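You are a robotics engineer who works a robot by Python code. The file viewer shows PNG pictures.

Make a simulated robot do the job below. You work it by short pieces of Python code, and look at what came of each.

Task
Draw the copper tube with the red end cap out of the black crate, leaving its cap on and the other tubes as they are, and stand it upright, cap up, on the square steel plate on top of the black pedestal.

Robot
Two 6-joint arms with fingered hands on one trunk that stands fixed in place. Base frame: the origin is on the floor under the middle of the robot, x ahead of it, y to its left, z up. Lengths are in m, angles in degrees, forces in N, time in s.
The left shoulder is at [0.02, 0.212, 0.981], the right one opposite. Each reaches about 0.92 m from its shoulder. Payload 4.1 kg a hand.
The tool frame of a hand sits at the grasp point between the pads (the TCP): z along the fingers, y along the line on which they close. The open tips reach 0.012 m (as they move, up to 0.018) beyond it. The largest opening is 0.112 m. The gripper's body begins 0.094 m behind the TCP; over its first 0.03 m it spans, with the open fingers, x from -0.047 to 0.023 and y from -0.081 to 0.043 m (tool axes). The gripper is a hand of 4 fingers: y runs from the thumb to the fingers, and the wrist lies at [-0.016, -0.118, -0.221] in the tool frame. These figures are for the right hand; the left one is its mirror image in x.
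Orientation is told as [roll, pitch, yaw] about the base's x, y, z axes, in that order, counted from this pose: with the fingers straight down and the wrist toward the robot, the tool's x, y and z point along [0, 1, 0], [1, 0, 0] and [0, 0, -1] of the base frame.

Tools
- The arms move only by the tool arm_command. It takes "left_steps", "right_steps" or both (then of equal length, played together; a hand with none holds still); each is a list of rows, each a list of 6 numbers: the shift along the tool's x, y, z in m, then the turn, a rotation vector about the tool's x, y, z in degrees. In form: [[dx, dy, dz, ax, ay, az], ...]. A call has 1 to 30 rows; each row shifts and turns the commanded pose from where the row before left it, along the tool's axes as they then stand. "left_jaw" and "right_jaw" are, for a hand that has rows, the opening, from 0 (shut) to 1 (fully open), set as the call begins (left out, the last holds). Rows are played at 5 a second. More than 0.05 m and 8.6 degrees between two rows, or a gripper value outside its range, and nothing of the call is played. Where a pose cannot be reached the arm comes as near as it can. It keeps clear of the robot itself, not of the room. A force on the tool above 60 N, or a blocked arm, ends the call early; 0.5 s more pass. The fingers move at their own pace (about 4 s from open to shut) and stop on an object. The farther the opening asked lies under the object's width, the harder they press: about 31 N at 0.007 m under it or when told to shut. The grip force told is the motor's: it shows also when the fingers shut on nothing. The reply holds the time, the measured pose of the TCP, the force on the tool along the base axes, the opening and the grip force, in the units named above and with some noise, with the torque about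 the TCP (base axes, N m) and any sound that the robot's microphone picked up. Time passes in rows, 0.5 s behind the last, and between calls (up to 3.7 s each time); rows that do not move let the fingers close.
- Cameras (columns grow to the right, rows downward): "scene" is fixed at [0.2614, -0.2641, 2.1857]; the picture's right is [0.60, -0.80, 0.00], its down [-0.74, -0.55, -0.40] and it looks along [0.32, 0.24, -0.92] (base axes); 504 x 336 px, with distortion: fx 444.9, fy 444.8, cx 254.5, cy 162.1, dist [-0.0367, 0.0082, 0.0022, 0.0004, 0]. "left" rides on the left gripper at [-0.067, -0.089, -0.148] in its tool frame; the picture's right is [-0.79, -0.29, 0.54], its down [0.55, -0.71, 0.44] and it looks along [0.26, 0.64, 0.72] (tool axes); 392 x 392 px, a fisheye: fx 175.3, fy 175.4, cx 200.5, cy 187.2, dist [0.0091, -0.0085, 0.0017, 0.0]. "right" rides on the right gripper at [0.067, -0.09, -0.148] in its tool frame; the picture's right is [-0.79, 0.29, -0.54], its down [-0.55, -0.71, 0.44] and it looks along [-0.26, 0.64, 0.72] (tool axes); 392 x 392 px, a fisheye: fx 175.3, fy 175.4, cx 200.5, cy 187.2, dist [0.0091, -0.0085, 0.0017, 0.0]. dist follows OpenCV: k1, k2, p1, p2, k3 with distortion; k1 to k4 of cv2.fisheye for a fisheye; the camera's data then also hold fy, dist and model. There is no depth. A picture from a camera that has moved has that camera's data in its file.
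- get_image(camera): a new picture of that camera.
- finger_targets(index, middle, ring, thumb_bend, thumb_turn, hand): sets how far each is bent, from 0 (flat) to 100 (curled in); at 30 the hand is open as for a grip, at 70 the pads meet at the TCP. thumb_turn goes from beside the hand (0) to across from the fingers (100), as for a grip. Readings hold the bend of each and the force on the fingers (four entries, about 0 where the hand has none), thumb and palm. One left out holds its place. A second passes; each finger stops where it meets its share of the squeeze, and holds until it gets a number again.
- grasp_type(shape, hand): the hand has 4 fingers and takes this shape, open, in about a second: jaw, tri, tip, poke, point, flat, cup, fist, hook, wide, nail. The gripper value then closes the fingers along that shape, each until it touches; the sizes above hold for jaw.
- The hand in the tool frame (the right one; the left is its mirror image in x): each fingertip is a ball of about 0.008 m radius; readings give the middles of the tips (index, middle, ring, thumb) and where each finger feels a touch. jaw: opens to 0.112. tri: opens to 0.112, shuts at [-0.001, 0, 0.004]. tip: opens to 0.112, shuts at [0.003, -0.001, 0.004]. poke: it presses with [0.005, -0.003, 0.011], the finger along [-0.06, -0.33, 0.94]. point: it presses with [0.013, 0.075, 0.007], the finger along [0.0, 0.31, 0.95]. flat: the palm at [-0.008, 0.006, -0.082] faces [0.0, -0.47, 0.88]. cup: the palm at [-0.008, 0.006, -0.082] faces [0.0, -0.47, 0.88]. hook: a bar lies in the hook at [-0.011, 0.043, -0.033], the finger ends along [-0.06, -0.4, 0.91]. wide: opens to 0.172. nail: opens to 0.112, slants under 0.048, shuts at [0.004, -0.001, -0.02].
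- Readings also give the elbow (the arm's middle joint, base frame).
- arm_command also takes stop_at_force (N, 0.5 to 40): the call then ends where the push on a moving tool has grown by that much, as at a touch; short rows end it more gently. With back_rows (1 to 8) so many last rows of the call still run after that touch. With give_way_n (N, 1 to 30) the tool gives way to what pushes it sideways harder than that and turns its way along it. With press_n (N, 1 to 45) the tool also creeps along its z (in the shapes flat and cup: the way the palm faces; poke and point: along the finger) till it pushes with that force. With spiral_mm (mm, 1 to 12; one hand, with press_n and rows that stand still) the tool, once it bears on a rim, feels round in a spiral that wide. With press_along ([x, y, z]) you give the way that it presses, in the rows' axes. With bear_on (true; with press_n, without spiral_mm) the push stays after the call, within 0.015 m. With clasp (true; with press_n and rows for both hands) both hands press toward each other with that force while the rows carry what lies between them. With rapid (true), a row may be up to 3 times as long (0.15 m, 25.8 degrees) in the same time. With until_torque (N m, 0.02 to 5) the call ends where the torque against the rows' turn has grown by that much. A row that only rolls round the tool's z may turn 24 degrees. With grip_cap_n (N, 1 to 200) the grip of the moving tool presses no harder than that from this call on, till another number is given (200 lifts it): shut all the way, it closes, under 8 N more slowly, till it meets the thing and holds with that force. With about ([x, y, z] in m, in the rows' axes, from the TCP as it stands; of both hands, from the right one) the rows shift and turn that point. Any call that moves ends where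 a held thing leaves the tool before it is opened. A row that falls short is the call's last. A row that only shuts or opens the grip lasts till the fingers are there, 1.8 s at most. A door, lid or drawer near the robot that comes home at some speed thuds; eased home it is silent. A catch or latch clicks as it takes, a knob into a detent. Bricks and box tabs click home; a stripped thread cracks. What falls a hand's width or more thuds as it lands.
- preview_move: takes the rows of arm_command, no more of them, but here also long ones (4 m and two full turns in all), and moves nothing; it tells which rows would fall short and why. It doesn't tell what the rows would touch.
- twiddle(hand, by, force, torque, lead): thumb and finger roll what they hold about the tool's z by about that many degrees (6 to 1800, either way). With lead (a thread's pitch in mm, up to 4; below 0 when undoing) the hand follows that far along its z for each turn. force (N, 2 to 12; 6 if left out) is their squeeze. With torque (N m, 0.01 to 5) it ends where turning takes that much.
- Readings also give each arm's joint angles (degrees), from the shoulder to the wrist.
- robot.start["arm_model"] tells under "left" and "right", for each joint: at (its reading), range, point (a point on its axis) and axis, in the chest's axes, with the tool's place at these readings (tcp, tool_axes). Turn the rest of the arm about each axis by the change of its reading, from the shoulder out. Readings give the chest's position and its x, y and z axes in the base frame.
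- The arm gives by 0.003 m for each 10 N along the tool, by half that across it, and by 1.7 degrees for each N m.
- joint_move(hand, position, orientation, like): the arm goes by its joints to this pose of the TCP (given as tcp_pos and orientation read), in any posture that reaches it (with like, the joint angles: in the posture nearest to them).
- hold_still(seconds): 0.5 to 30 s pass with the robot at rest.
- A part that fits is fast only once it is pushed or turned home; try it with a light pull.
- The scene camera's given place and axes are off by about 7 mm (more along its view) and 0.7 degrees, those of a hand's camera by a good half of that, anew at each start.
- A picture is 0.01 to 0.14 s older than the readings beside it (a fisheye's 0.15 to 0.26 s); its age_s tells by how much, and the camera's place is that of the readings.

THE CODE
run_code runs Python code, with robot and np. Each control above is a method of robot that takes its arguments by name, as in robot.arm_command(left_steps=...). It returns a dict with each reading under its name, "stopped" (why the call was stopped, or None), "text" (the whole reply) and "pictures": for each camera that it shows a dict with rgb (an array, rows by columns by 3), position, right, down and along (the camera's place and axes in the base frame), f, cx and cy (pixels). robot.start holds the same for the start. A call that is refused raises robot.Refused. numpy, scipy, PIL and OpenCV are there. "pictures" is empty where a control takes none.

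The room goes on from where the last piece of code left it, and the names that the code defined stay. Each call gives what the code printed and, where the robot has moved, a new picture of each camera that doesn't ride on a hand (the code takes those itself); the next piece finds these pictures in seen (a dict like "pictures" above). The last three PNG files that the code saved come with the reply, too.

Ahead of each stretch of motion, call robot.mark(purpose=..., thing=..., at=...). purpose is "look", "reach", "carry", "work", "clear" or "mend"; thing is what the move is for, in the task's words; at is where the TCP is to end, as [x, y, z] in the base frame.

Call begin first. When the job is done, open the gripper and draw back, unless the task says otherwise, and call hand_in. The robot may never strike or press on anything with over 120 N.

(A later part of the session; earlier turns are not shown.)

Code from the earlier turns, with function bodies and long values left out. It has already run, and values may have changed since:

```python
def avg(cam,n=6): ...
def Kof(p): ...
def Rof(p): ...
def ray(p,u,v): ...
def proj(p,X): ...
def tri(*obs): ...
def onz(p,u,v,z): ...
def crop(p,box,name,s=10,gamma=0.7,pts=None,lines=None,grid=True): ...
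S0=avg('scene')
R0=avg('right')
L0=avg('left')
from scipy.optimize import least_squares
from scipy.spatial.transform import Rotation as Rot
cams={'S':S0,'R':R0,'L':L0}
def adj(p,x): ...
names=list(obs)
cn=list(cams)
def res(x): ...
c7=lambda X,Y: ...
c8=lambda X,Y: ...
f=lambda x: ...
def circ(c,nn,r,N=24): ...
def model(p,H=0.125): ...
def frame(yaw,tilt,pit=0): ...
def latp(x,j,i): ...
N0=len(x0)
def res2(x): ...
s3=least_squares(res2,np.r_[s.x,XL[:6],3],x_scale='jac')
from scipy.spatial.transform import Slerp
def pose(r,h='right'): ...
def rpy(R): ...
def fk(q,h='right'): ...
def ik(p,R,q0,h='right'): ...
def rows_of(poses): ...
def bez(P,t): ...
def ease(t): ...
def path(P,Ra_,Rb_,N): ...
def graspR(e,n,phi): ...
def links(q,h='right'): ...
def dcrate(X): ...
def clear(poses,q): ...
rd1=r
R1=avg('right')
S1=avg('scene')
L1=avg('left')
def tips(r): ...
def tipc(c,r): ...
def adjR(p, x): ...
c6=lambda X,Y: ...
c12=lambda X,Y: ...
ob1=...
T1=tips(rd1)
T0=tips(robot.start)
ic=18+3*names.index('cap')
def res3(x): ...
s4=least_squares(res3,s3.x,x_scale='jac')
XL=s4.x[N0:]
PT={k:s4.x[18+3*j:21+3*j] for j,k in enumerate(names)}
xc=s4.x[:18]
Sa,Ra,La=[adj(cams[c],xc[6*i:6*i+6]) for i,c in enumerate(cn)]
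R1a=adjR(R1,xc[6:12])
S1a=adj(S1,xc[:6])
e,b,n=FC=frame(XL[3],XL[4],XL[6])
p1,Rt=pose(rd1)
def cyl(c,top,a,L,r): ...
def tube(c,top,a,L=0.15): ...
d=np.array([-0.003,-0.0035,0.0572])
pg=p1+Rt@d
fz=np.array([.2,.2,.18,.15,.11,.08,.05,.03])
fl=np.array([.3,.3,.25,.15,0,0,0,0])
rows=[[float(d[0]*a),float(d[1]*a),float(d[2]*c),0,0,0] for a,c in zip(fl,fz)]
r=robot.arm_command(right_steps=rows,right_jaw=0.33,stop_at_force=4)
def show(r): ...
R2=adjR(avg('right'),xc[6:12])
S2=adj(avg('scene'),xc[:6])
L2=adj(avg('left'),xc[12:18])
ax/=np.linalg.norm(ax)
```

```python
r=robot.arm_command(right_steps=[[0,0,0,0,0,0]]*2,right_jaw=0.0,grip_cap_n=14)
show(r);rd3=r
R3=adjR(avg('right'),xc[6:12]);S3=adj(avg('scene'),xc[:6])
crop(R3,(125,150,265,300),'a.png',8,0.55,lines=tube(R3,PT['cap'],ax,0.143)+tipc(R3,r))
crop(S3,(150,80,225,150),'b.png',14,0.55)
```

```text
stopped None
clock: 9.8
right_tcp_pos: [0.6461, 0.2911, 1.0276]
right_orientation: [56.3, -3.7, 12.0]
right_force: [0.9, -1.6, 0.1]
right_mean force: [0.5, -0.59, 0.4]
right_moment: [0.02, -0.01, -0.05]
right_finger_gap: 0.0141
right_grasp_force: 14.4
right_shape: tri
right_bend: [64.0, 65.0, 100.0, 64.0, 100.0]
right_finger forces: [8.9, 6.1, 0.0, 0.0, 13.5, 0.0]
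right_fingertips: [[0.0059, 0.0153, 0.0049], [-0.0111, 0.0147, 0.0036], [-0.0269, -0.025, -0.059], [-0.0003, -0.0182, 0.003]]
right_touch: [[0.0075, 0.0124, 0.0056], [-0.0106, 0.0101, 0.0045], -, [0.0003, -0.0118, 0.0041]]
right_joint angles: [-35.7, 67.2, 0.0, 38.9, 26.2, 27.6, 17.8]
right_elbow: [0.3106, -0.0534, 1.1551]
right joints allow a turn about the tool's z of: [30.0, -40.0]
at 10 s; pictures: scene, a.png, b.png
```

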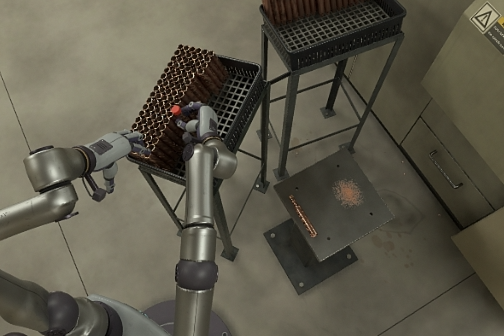

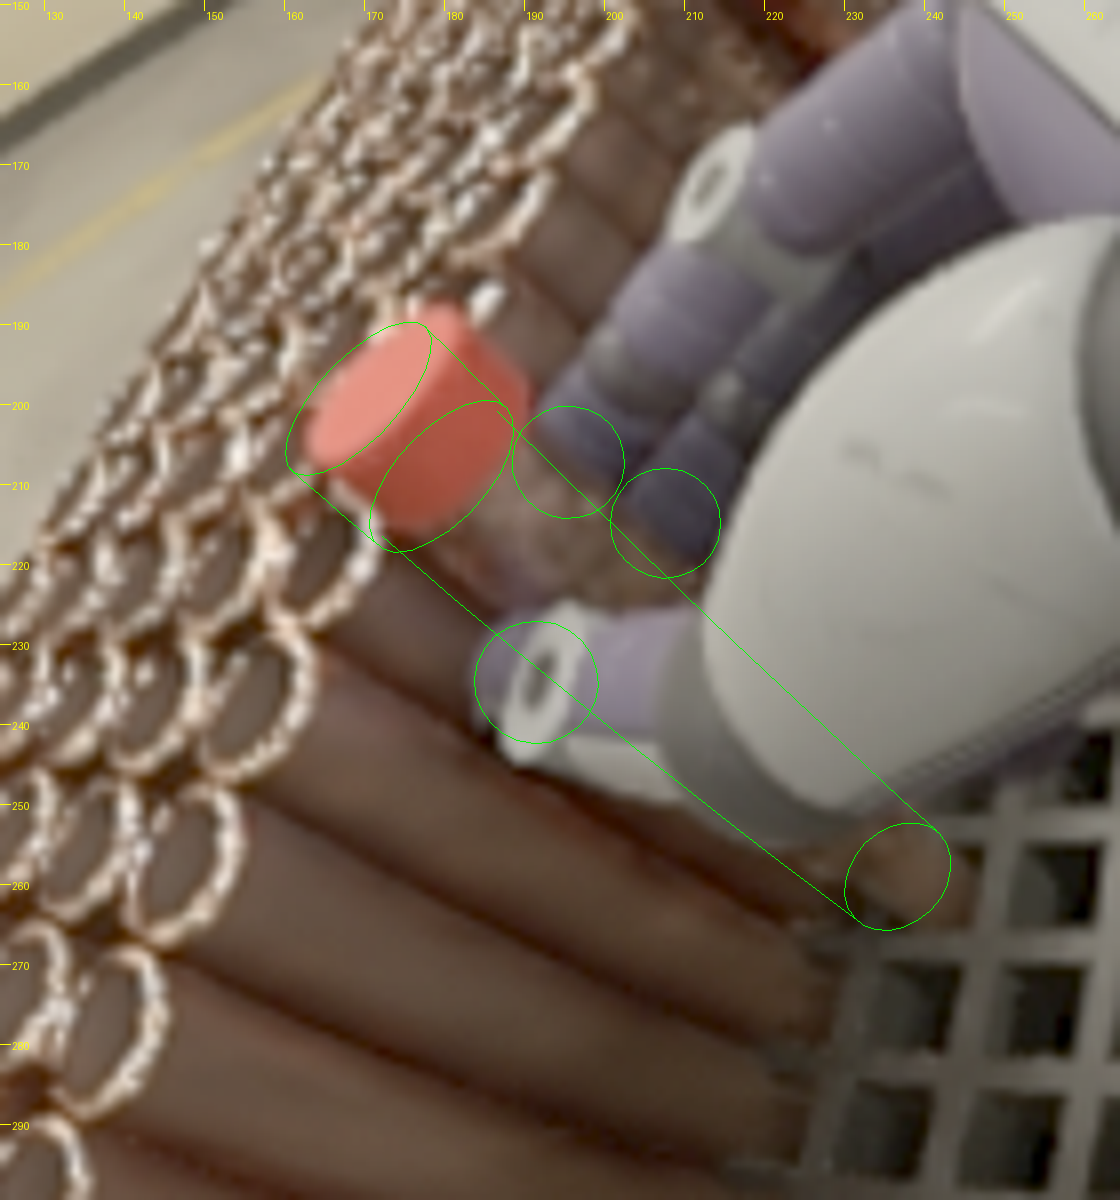

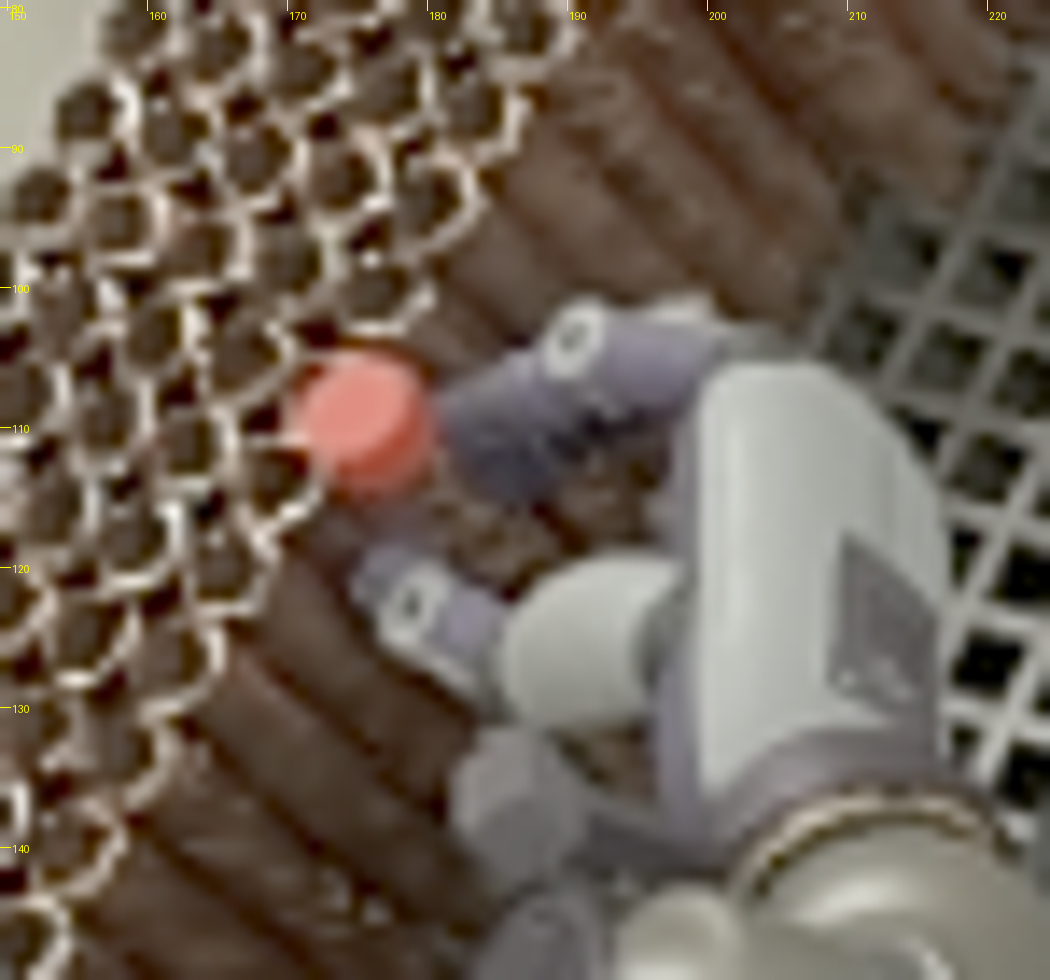

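```python
pc,Rc=pose(rd3)
pl=np.array([0.648,0.225,1.175])
pp=path([pc,pc+0.05*n-0.014*b,pc+0.10*n-0.04*b,pl],Rc,Rc,12)
clear(pp,np.array(rd3['right_joint angles']))
print([ (FC@(p_-0.105*ax-XL[:3])).round(3) for p_,_ in pp])
rows=rows_of(pp);t=robot.preview_move(right_steps=rows)['text'];print(t)
if t.startswith('every row'):
    robot.mark(purpose='carry',thing='copper tube with the red end cap',at=[float(v) for v in pl])
    r=robot.arm_command(right_steps=rows);show(r);rd4=r
    R4=adjR(avg('right'),xc[6:12]);S4=adj(avg('scene'),xc[:6]);L4=adj(avg('left'),xc[12:18])
    capT=Rc.T@(PT['cap']-pc)+[0,0.003,0];axT=Rc.T@ax+[0,0.02,0];axT/=np.linalg.norm(axT);print(capT,axT)
    p_,R_=pose(r)
    crop(R4,(125,150,265,300),'a.png',8,0.55,lines=tube(R4,p_+R_@capT,R_@axT,0.143))
    crop(S4,(130,50,250,170),'b.png',9,0.55,lines=tube(S4,p_+R_@capT,R_@axT,0.143))
    crop(L4,(130,80,250,200),'c.png',9,0.55,lines=tube(L4,p_+R_@capT,R_@axT,0.143))
```

```text
[0.6461 0.2911 1.0276] [-36.  67.   0.  39.  26.  28.  18.] 0.0 {'fore': 0.15, 'w5': 0.106, 'w6': 0.076} 0.0 [0.54 0.11 1.17]
[0.6457 0.2908 1.0346] [-36.  67.   0.  39.  25.  28.  19.] 0.0 {'fore': 0.156, 'w5': 0.112, 'w6': 0.083} 0.0 [0.54 0.11 1.18]
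[0.6452 0.2901 1.045 ] [-36.  66.   0.  38.  24.  29.  20.] 0.0 {'fore': 0.165, 'w5': 0.121, 'w6': 0.093} 0.002 [0.53 0.11 1.19]
[0.6446 0.2886 1.0579] [-36.  66.   0.  36.  22.  31.  22.] 0.0 {'fore': 0.177, 'w5': 0.133, 'w6': 0.106} 0.015 [0.53 0.11 1.2 ]
[0.6442 0.2861 1.0728] [-37.  66.   0.  35.  21.  33.  24.] 0.0 {'fore': 0.191, 'w5': 0.148, 'w6': 0.121} 0.028 [0.53 0.11 1.21]
[0.6439 0.2821 1.0889] [-37.  65.   0.  33.  19.  35.  26.] 0.0 {'fore': 0.205, 'w5': 0.165, 'w6': 0.137} 0.043 [0.53 0.11 1.23]
[0.6438 0.2766 1.1054] [-37.  65.   0.  30.  18.  38.  28.] 0.0 {'fore': 0.22, 'w5': 0.183, 'w6': 0.154} 0.058 [0.53 0.1  1.24]
[0.6441 0.2693 1.1215] [-37.  65.   0.  27.  17.  41.  29.] 0.0 {'fore': 0.233, 'w5': 0.201, 'w6': 0.171} 0.072 [0.53 0.09 1.26]
[0.6446 0.2605 1.1365] [-37.  64.   0.  24.  16.  44.  30.] 0.0 {'fore': 0.246, 'w5': 0.219, 'w6': 0.187} 0.084 [0.53 0.08 1.27]
[0.6454 0.2507 1.1498] [-36.  65.   0.  21.  16.  47.  31.] 0.0 {'fore': 0.257, 'w5': 0.236, 'w6': 0.201} 0.095 [0.53 0.07 1.28]
[0.6463 0.2407 1.1609] [-36.  65.   0.  17.  15.  50.  32.] 0.0 {'fore': 0.265, 'w5': 0.251, 'w6': 0.214} 0.103 [0.53 0.06 1.29]
[0.6473 0.2317 1.1694] [-35.  66.   0.  12.  15.  54.  32.] 0.0 {'fore': 0.269, 'w5': 0.263, 'w6': 0.225} 0.109 [0.53 0.06 1.3 ]
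[0.648 0.225 1.175] [-35.  67.  -0.  10.  15.  56.  33.] 0.04 {'fore': 0.272, 'w5': 0.271, 'w6': 0.232} 0.113 [0.53 0.05 1.31]
[array([-0.011, -0.032, -0.126]), array([-0.011, -0.034, -0.119]), array([-0.011, -0.037, -0.109]), array([-0.011, -0.041, -0.097]), array([-0.011, -0.047, -0.083]), array([-0.011, -0.055, -0.069]), array([-0.011, -0.065, -0.054]), array([-0.012, -0.076, -0.04 ]), array([-0.012, -0.088, -0.028]), array([-0.012, -0.1  , -0.017]), array([-0.013, -0.113, -0.009]), array([-0.013, -0.124, -0.003]), array([-0.013, -0.132,  0.001])]
right hand would fall short: row 11 (row 11: the arm is stretched; short by 0.005 m and 0.0 degrees; another posture of the arm reaches the last pose)
right fingertips at the last pose, as now bent (base frame): [[0.661, 0.237, 1.18], [0.664, 0.227, 1.165], [0.637, 0.158, 1.184], [0.63, 0.225, 1.173]]
at 10 s; pictures: scene
```

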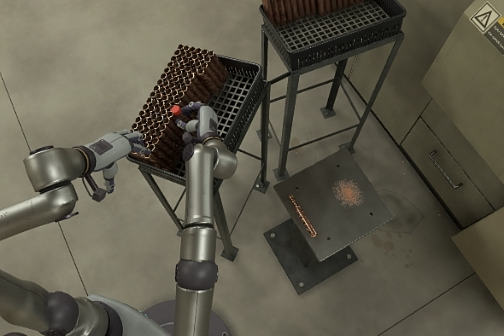

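```python
capT=Rc.T@(PT['cap']-pc)+[0,0.003,0];axT=Rc.T@ax+[0,0.02,0];axT/=np.linalg.norm(axT);print(capT,axT)
def upright(axT,yaw):
    y=np.array([0,1.,0]);y=y-axT*(y@axT);y/=np.linalg.norm(y)
    A=np.array([y,np.cross(axT,y),axT]).T
    return Rot.from_euler('z',yaw,degrees=True).as_matrix()@A.T
pl=np.array([0.645,0.21,1.18]);Ru=upright(axT,6)
sl=Slerp([0,1],Rot.from_matrix([Rc,Ru]))
ss=lambda t:(lambda u:3*u*u-2*u**3)(np.clip(t,0,1))
pp=[(bez([pc,pc+0.05*n-0.012*b,pc+0.11*n-0.045*b,pl],ease(t)),sl(ss((t-0.3)/0.7)).as_matrix()) for t in np.linspace(0,1,13)]
clear(pp,np.array(rd3['right_joint angles']))
print([ (FC@(p_+R_@(capT-0.143*axT)-XL[:3])).round(3) for p_,R_ in pp])
rows=rows_of(pp);t=robot.preview_move(right_steps=rows)['text'];print(t)
if t.startswith('every row'):
    robot.mark(purpose='carry',thing='copper tube with the red end cap',at=[float(v) for v in pl])
    r=robot.arm_command(right_steps=rows);show(r);rd4=r
    R4=adjR(avg('right'),xc[6:12]);S4=adj(avg('scene'),xc[:6]);L4=adj(avg('left'),xc[12:18])
    p_,R_=pose(r)
    crop(R4,(125,150,265,300),'a.png',8,0.55,lines=tube(R4,p_+R_@capT,R_@axT,0.143))
    crop(S4,(130,50,250,170),'b.png',9,0.55,lines=tube(S4,p_+R_@capT,R_@axT,0.143))
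    crop(L4,(140,80,260,200),'c.png',9,0.55,lines=tube(L4,p_+R_@capT,R_@axT,0.143))
```

```text
[ 0.0391  0.0016 -0.0054] [ 0.9519  0.0097 -0.3064]
[0.6461 0.2911 1.0276] [-36.  67.   0.  39.  26.  28.  18.] 0.0 {'fore': 0.15, 'w5': 0.106, 'w6': 0.076} 0.0 [0.54 0.11 1.17]
[0.6457 0.291  1.0346] [-36.  67.   0.  39.  25.  28.  19.] 0.0 {'fore': 0.156, 'w5': 0.112, 'w6': 0.083} 0.0 [0.54 0.11 1.18]
[0.6451 0.2905 1.0452] [-36.  66.   0.  38.  24.  29.  21.] 0.0 {'fore': 0.165, 'w5': 0.121, 'w6': 0.093} 0.003 [0.53 0.11 1.19]
[0.6445 0.289  1.0588] [-37.  66.   0.  36.  22.  31.  23.] 0.0 {'fore': 0.178, 'w5': 0.134, 'w6': 0.107} 0.015 [0.53 0.11 1.2 ]
[0.6439 0.2861 1.0747] [-37.  65.   0.  35.  21.  33.  25.] 0.0 {'fore': 0.192, 'w5': 0.15, 'w6': 0.122} 0.03 [0.53 0.11 1.21]
[0.6435 0.2814 1.0921] [-37.  64.   0.  34.  21.  34.  26.] 0.0 {'fore': 0.206, 'w5': 0.165, 'w6': 0.138} 0.046 [0.53 0.1  1.23]
[0.6432 0.2745 1.11  ] [-37.  63.   0.  35.  22.  34.  27.] 0.0 {'fore': 0.22, 'w5': 0.178, 'w6': 0.151} 0.06 [0.53 0.09 1.24]
[0.6432 0.2654 1.1273] [-36.  61.   0.  36.  24.  33.  27.] 0.0 {'fore': 0.233, 'w5': 0.191, 'w6': 0.164} 0.073 [0.53 0.08 1.25]
[0.6434 0.2543 1.143 ] [-35.  58.   0.  39.  27.  32.  26.] 0.0 {'fore': 0.245, 'w5': 0.202, 'w6': 0.175} 0.084 [0.53 0.07 1.26]
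[0.6437 0.242  1.1565] [-34.  56.   0.  41.  31.  31.  25.] 0.0 {'fore': 0.256, 'w5': 0.211, 'w6': 0.185} 0.093 [0.53 0.05 1.27]
[0.6442 0.2296 1.1673] [-33.  54.   0.  43.  34.  31.  24.] 0.0 {'fore': 0.265, 'w5': 0.219, 'w6': 0.194} 0.099 [0.53 0.03 1.27]
[0.6446 0.2183 1.1751] [-32.  52.   0.  45.  37.  30.  22.] 0.0 {'fore': 0.274, 'w5': 0.227, 'w6': 0.202} 0.103 [0.53 0.02 1.28]
[0.645 0.21  1.18 ] [-32.  51.   0.  46.  38.  31.  22.] 0.0 {'fore': 0.28, 'w5': 0.234, 'w6': 0.208} 0.106 [0.53 0.01 1.28]
[array([-0.012, -0.025, -0.125]), array([-0.012, -0.027, -0.119]), array([-0.012, -0.03 , -0.108]), array([-0.012, -0.034, -0.096]), array([-0.012, -0.041, -0.081]), array([-0.013, -0.048, -0.065]), array([-0.014, -0.055, -0.049]), array([-0.016, -0.063, -0.034]), array([-0.018, -0.073, -0.02 ]), array([-0.02 , -0.083, -0.009]), array([-0.022, -0.094, -0.   ]), array([-0.024, -0.103,  0.005]), array([-0.025, -0.112,  0.008])]
every row is in reach
right fingertips at the last pose, as now bent (base frame): [[0.659, 0.22, 1.186], [0.66, 0.213, 1.169], [0.627, 0.144, 1.173], [0.627, 0.212, 1.18]]
stopped None
clock: 12.6
right_tcp_pos: [0.6435, 0.211, 1.1814]
right_orientation: [72.0, -0.1, 6.2]
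right_force: [-0.2, -1.1, -0.8]
right_moment: [0.02, -0.02, -0.02]
right_finger_gap: 0.0141
right_grasp_force: 14.1
right_shape: tri
right_bend: [64.0, 65.0, 100.0, 64.0, 100.0]
right_finger forces: [8.1, 5.7, 0.0, 0.0, 13.9, 0.0]
right_fingertips: [[0.0059, 0.0153, 0.0049], [-0.0111, 0.0147, 0.0036], [-0.0273, -0.0244, -0.0629], [-0.0003, -0.0182, 0.003]]
right_touch: [[0.0069, 0.01, 0.0039], [-0.0109, 0.0099, 0.0056], -, [-0.0007, -0.0119, 0.0032]]
right_joint angles: [-31.9, 51.6, 0.0, 44.8, 36.4, 31.4, 23.1]
right_elbow: [0.2861, -0.1244, 1.2273]
right joints allow a turn about the tool's z of: [30.0, -60.0]
at 13 s; pictures: scene, a.png, b.png, c.png
```

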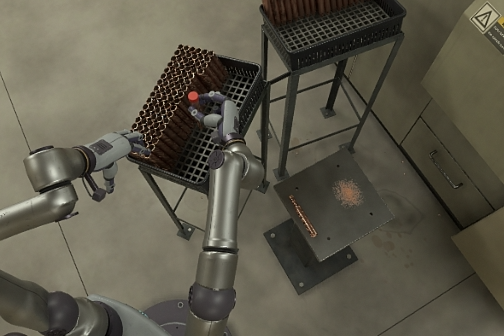

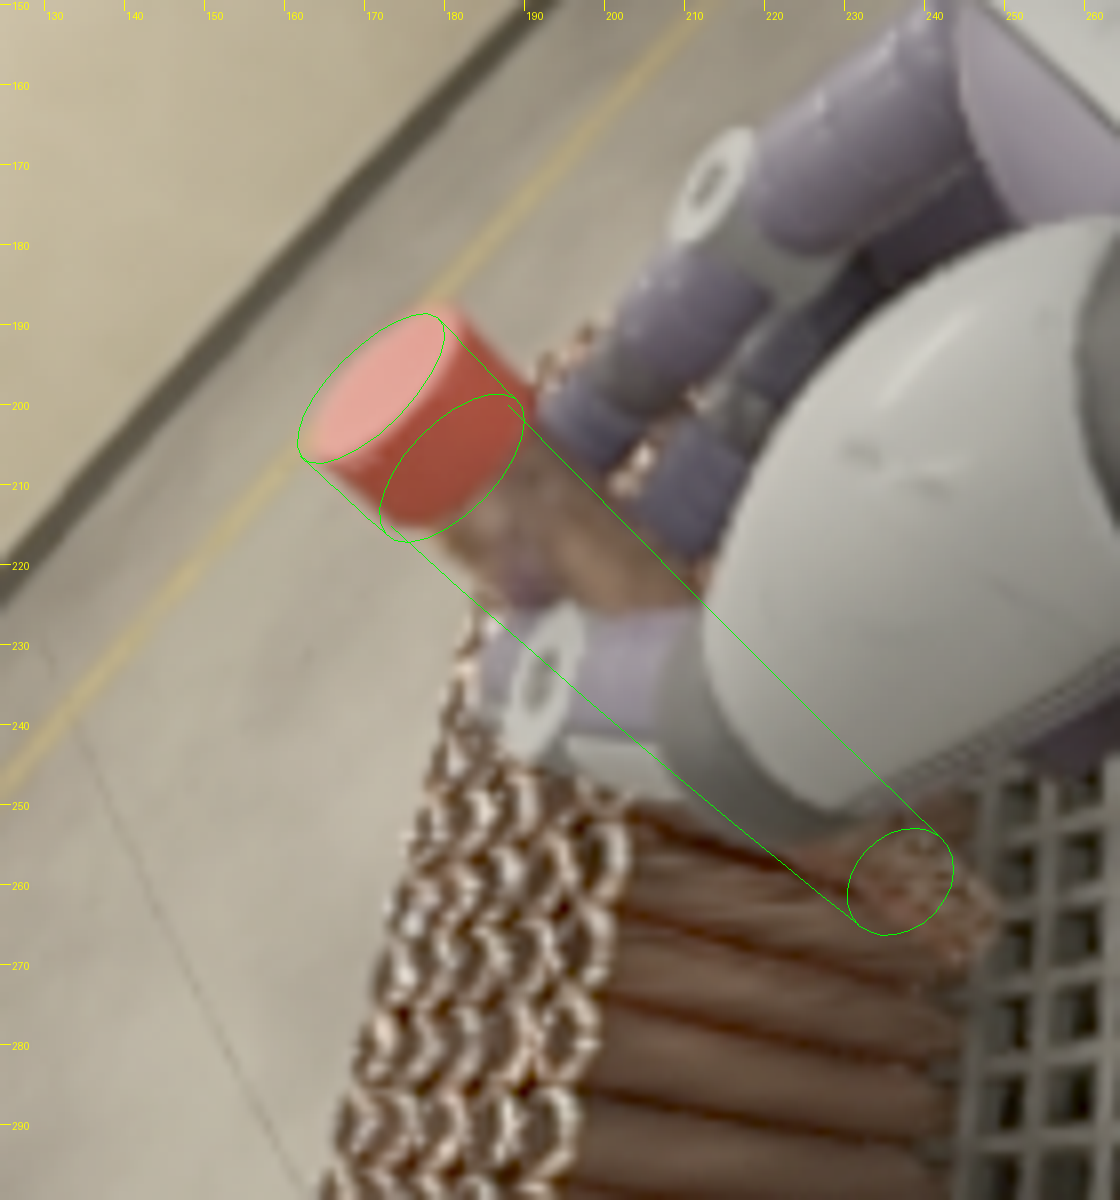

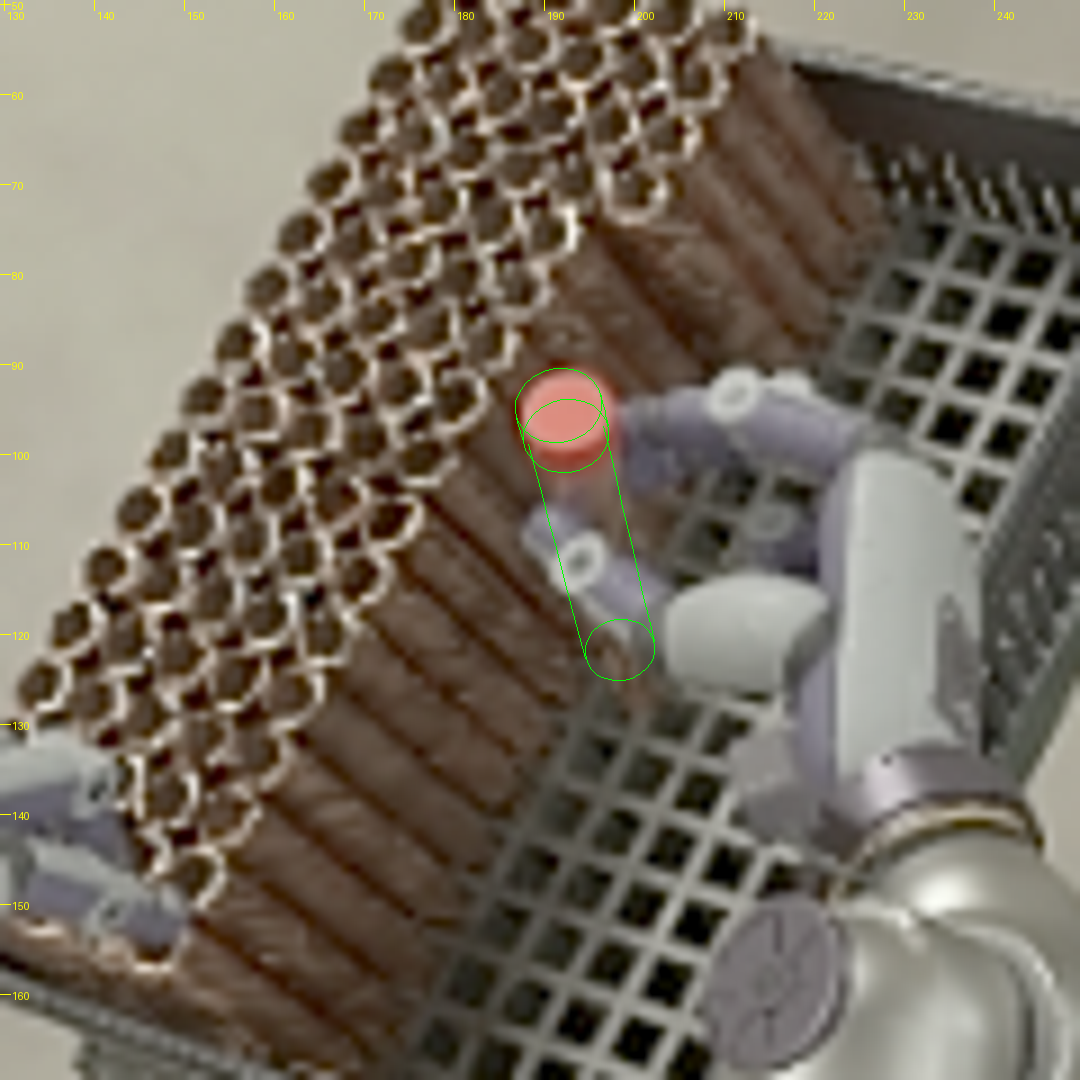

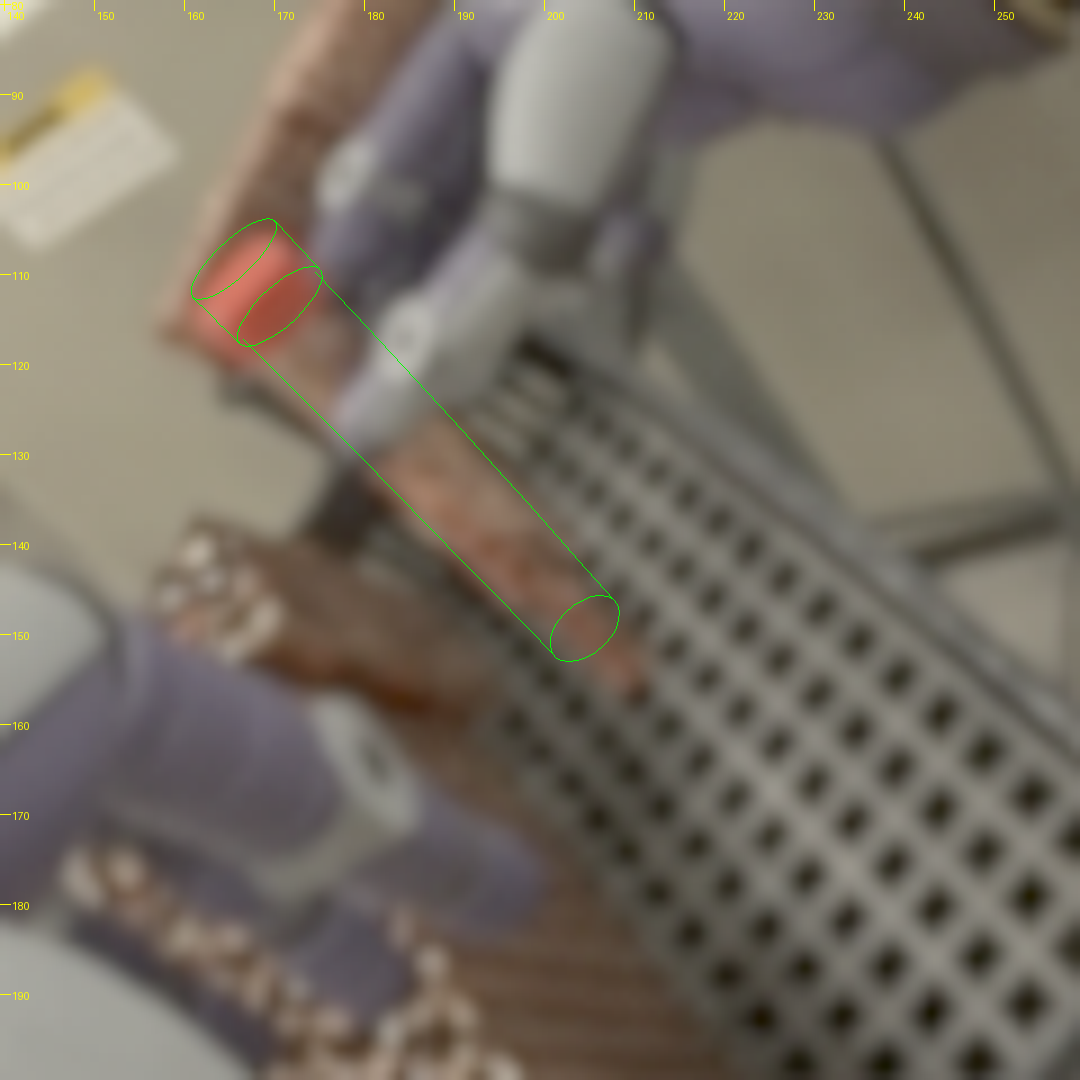

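```python
crop(R4,(215,240,260,280),'a.png',20,0.55)
crop(S4,(178,85,218,137),'b.png',18,0.55)
crop(L4,(152,98,222,168),'c.png',14,0.55)
```

```text
at 13 s; pictures: a.png, b.png, c.png
```

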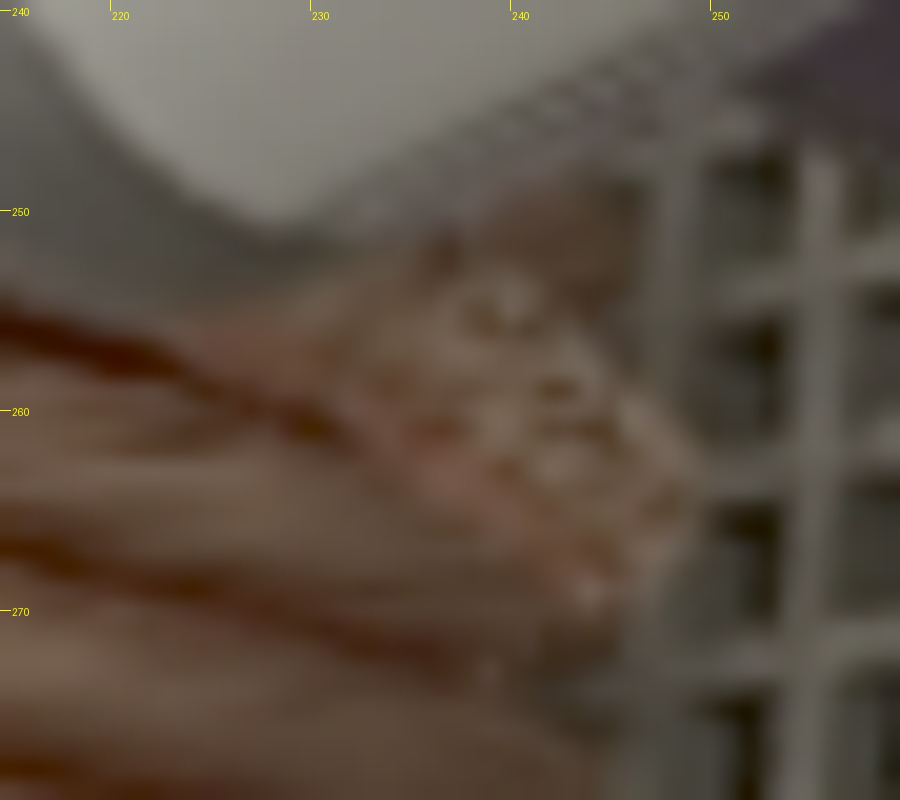

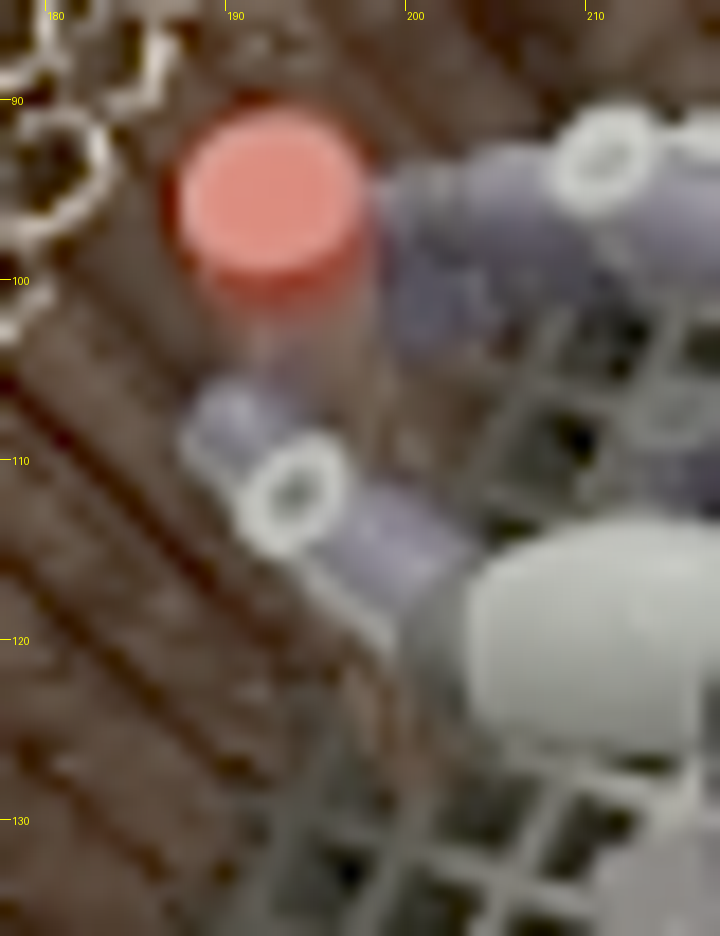

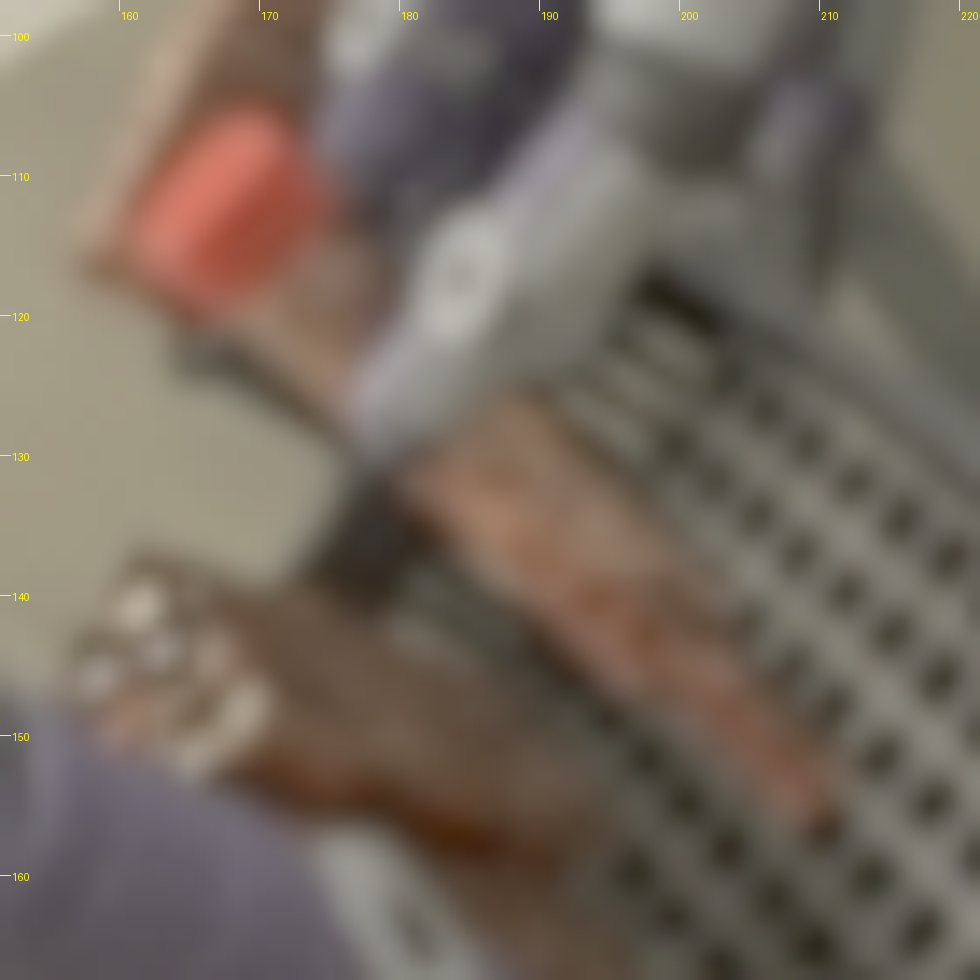

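```python
def diffp(A,B,g=4):
    q=dict(A);a=A['rgb'].astype(float);b_=B['rgb'].astype(float)
    k=np.median(a[b_.sum(2)>90]/np.maximum(b_[b_.sum(2)>90],1),0)
    q['rgb']=np.clip(np.abs(a-b_*k)*g,0,255).astype(np.uint8);return q
top=tri((S4,192.6,95.2),(L4,165.4,110.2),(R4,172.4,197.2));print(top)
ft=tri((S4,199.6,126.0),(L4,208.4,153.4),(R4,245.2,265.2));print(ft)
a=top[0]-ft[0];LT=np.linalg.norm(a);a/=LT;print(LT,a)
p4,Rr4=pose(rd4);capT=Rr4.T@(top[0]-p4);axT=Rr4.T@a;print(capT,axT)
def tube2(c,top,a,L,r2=0.0078):
    prof=[(0,.0122),(.015,.0122),(.015,.011),(.06,.011),(L-.05,.011),(L-.03,r2),(L,r2)]
    w=np.cross(a,top-c['position']);w/=np.linalg.norm(w)
    return [proj(c,circ(top,a,.0122)),proj(c,circ(top-a*L,a,r2))]+[proj(c,[top-a*t+sg*r*w for t,r in prof]) for sg in(1,-1)]
crop(diffp(L4,L0),(152,98,222,168),'a.png',14,1,lines=tube2(L4,top[0],a,LT))
crop(R4,(155,180,260,280),'b.png',10,0.55,lines=tube2(R4,top[0],a,LT))
crop(S0,(280,188,325,243),'c.png',16,0.8)
```

```text
(array([0.6464, 0.2193, 1.2166]), [0.0025, 0.0019, 0.0017])
(array([0.6424, 0.215 , 1.0577]), [0.0012, 0.0028, 0.0022])
0.15910068169825403 [0.0253 0.0272 0.9993]
[ 0.036   0.0039 -0.0033] [ 0.9579  0.0298 -0.2857]
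at 13 s; pictures: a.png, b.png, c.png
```

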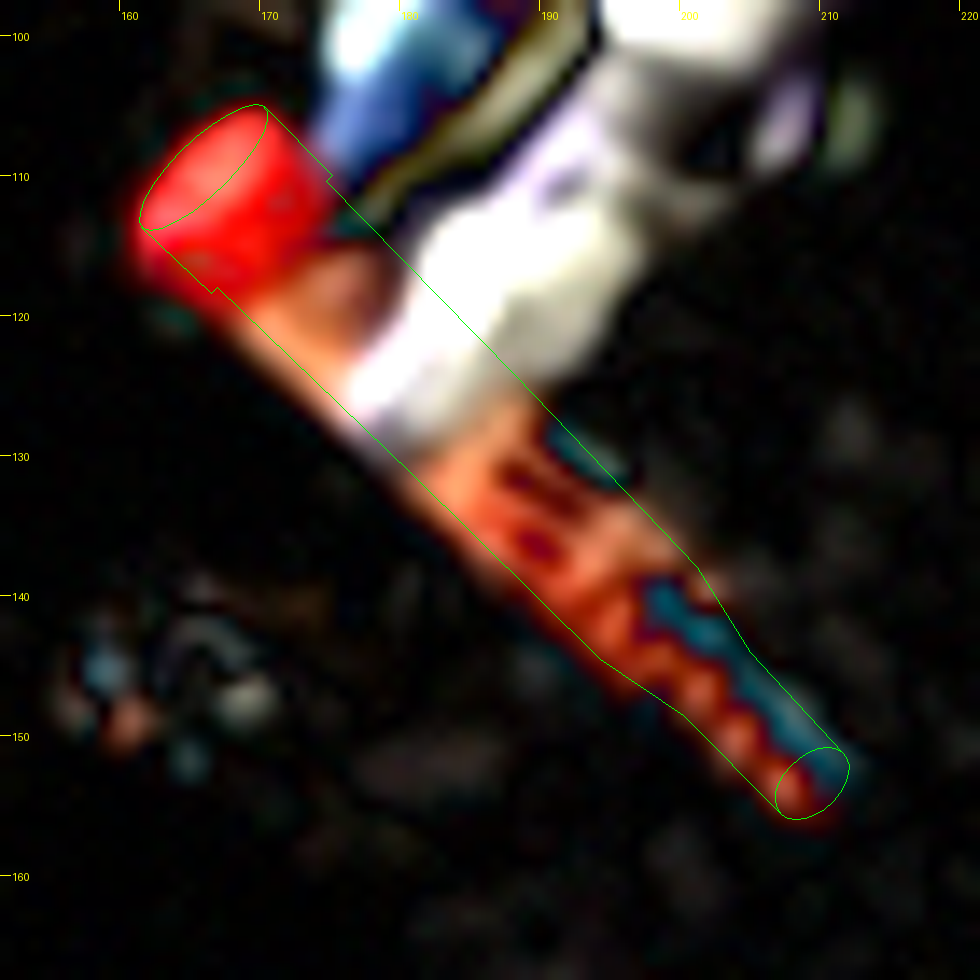

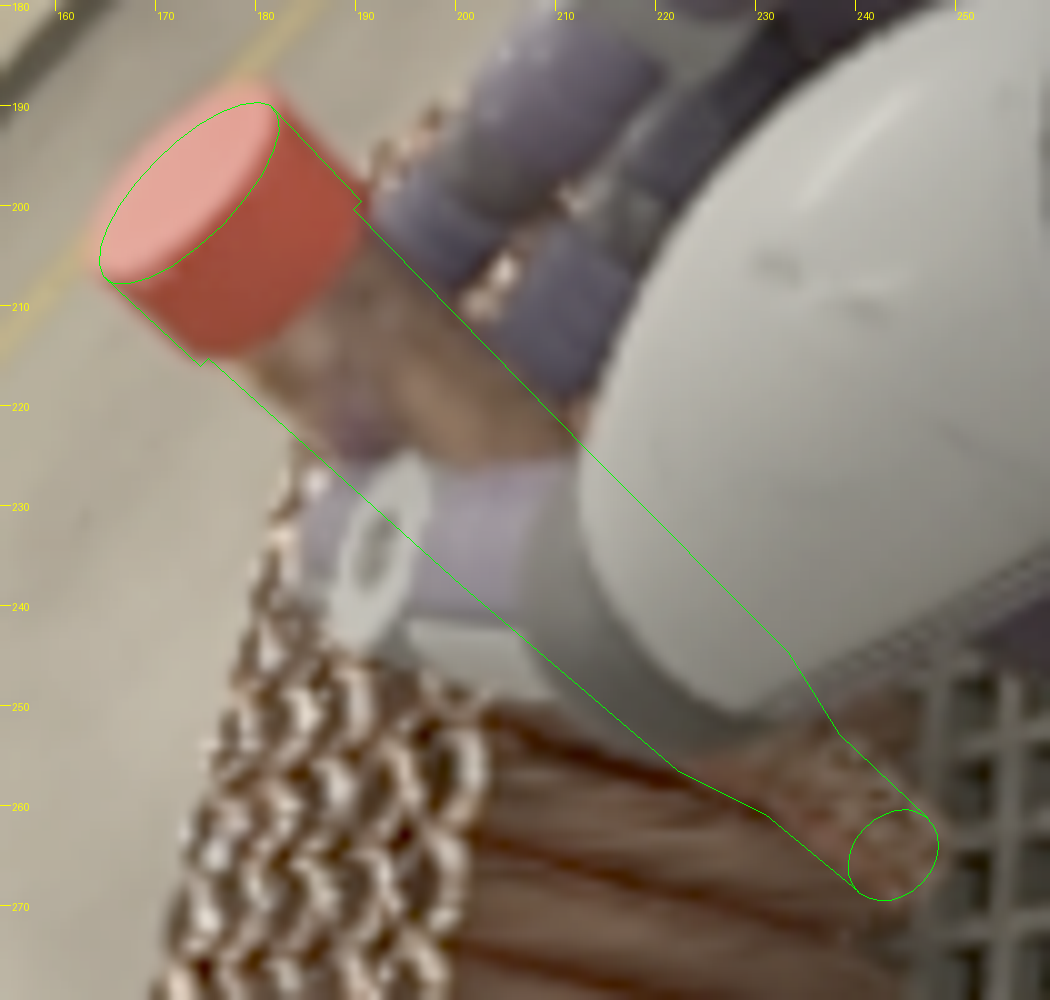

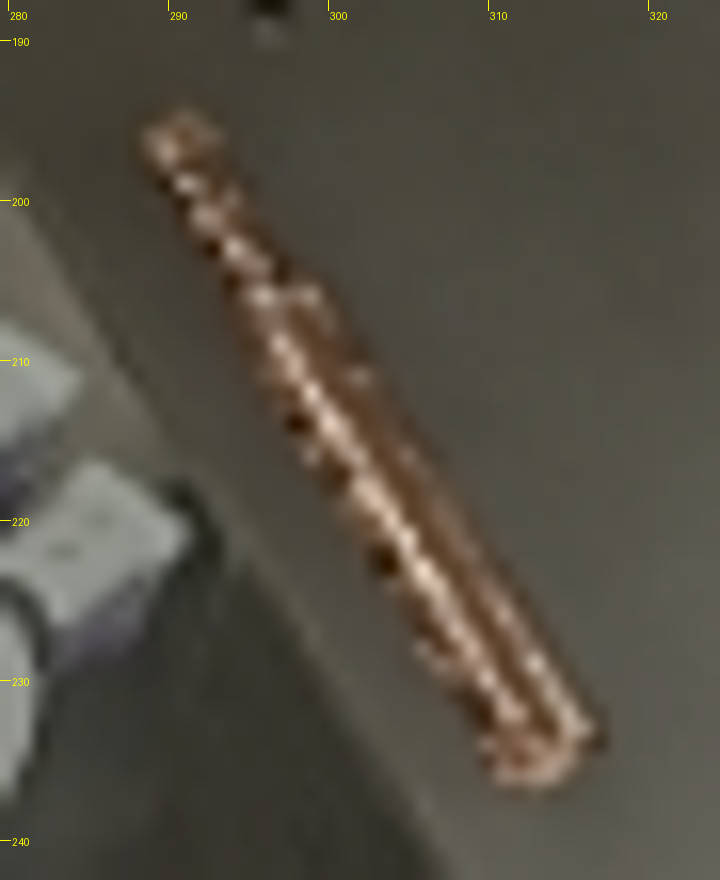

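```python
axT0=np.array([0.9519,0.0097,-0.3064]);axT=axT*0.7+axT0*0.3;axT/=np.linalg.norm(axT)
LT=0.160;footT=capT-LT*axT
Rp=upright(axT,-16);spot=np.array([0.775,-0.178,0.737])
ph=spot+[0,0,0.018]-Rp@footT
pp=path([p4,[0.66,0.05,1.23],[ph[0],ph[1],1.15],ph],Rr4,Rp,24)
clear(pp[::2],np.array(rd4['right_joint angles']))
print([round(float(dcrate(p_+R_@footT)),3) for p_,R_ in pp])
rows=rows_of(pp);print(np.linalg.norm(np.array(rows)[:,:3],axis=1).max());t=robot.preview_move(right_steps=rows)['text'];print(t)
if t.startswith('every row'):
    robot.mark(purpose='carry',thing='copper tube with the red end cap',at=[float(v) for v in ph-[0,0,0.018]])
    r=robot.arm_command(right_steps=rows);show(r);rd5=r
    R5=adjR(avg('right',10),xc[6:12]);S5=adj(avg('scene',10),xc[:6]);L5=adj(avg('left',10),xc[12:18])
    p_,R_=pose(r)
    crop(R5,(150,175,265,285),'a.png',9,0.55,lines=tube2(R5,p_+R_@capT,R_@axT,LT))
    crop(S5,(295,160,355,225),'b.png',15,0.55,lines=tube2(S5,p_+R_@capT,R_@axT,LT))
    crop(L5,(280,85,340,145),'c.png',16,0.55,lines=tube2(L5,p_+R_@capT,R_@axT,LT))
```

```text
[0.6435 0.211  1.1814] [-32.  51.  -0.  45.  37.  31.  23.] 0.0 {'fore': 0.282, 'w5': 0.236, 'w6': 0.21} 0.107 [0.53 0.01 1.28]
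[0.6463 0.1888 1.1872] [-31.  49.   0.  48.  37.  31.  22.] 0.0 {'fore': 0.295, 'w5': 0.253, 'w6': 0.224} 0.107 [ 0.53 -0.01  1.29]
[0.6522 0.155  1.1928] [-28.  46.  -0.  50.  39.  32.  20.] 0.0 {'fore': 0.315, 'w5': 0.278, 'w6': 0.245} 0.11 [ 0.53 -0.04  1.3 ]
[0.6621 0.1114 1.1947] [-24.  43.  -0.  52.  41.  33.  17.] 0.0 {'fore': 0.339, 'w5': 0.308, 'w6': 0.271} 0.125 [ 0.53 -0.08  1.3 ]
[0.6763 0.0605 1.1898] [-20.  42.  -0.  53.  43.  35.  13.] 0.0 {'fore': 0.366, 'w5': 0.342, 'w6': 0.302} 0.141 [ 0.54 -0.13  1.3 ]
[0.6938 0.0062 1.1755] [-14.  41.  -0.  53.  46.  37.   9.] 0.0 {'fore': 0.394, 'w5': 0.375, 'w6': 0.334} 0.168 [ 0.56 -0.18  1.28]
[ 0.713  -0.047   1.1501] [-8. 42. -0. 52. 50. 39.  4.] 0.0 {'fore': 0.421, 'w5': 0.407, 'w6': 0.366} 0.201 [ 0.57 -0.23  1.26]
[ 0.7315 -0.0946  1.1137] [-2. 44. -0. 51. 55. 41. -3.] 0.0 {'fore': 0.442, 'w5': 0.433, 'w6': 0.394} 0.236 [ 0.59 -0.28  1.22]
[ 0.7474 -0.133   1.0677] [ 3. 48. -0. 50. 60. 41. -9.] 0.0 {'fore': 0.456, 'w5': 0.45, 'w6': 0.416} 0.261 [ 0.6  -0.32  1.18]
[ 0.7591 -0.1601  1.0157] [  7.  52.  -0.  50.  65.  41. -17.] 0.0 {'fore': 0.465, 'w5': 0.453, 'w6': 0.426} 0.273 [ 0.61 -0.34  1.12]
[ 0.7663 -0.176   0.9627] [ 10.  56.  -0.  50.  71.  41. -25.] 0.0 {'fore': 0.469, 'w5': 0.448, 'w6': 0.426} 0.283 [ 0.62 -0.36  1.07]
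[ 0.7694 -0.1828  0.915 ] [ 13.  60.  -0.  50.  76.  41. -33.] 0.0 {'fore': 0.468, 'w5': 0.441, 'w6': 0.423} 0.294 [ 0.62 -0.37  1.02]
[ 0.7701 -0.1842  0.8795] [ 14.  63.  -0.  50.  81.  40. -38.] 0.0 {'fore': 0.464, 'w5': 0.436, 'w6': 0.421} 0.302 [ 0.62 -0.38  0.98]
[0.046, 0.046, 0.046, 0.045, 0.043, 0.041, 0.048, 0.063, 0.085, 0.109, 0.134, 0.159, 0.182, 0.203, 0.222, 0.238, 0.253, 0.268, 0.283, 0.297, 0.31, 0.322, 0.332, 0.342, 0.349]
0.03145602900442327
every row is in reach
right fingertips at the last pose, as now bent (base frame): [[0.789, -0.181, 0.884], [0.788, -0.187, 0.867], [0.731, -0.242, 0.87], [0.756, -0.176, 0.877]]
stopped stopped in row 18 (right hand): the held thing left the tool; the commanded pose is now the measured one
clock: 16.3
right_tcp_pos: [0.7556, -0.1473, 1.04]
right_orientation: [72.9, -1.1, -10.3]
right_force: [-0.1, 0.0, 1.2]
right_moment: [-0.02, -0.02, -0.02]
right_finger_gap: 0.0014
right_grasp_force: 0.0
right_shape: tri
right_bend: [70.0, 69.0, 94.0, 69.0, 100.0]
right_finger forces: [0.0, 0.0, 0.0, 0.0, 0.1, 0.0]
right_fingertips: [[0.0066, 0.0065, 0.0056], [-0.0108, 0.0089, 0.0049], [-0.0266, -0.0219, -0.046], [-0.0001, -0.0094, 0.0034]]
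right_joint angles: [5.3, 50.6, 0.0, 48.8, 62.2, 42.0, -13.1]
right_elbow: [0.3291, -0.3089, 1.1689]
right joints allow a turn about the tool's z of: [50.0, -50.0]
heard: thud, thud
stopped in row 18 (right hand): the held thing left the tool; the commanded pose is now the measured one
at 17 s; pictures: scene, a.png, b.png, c.png
```

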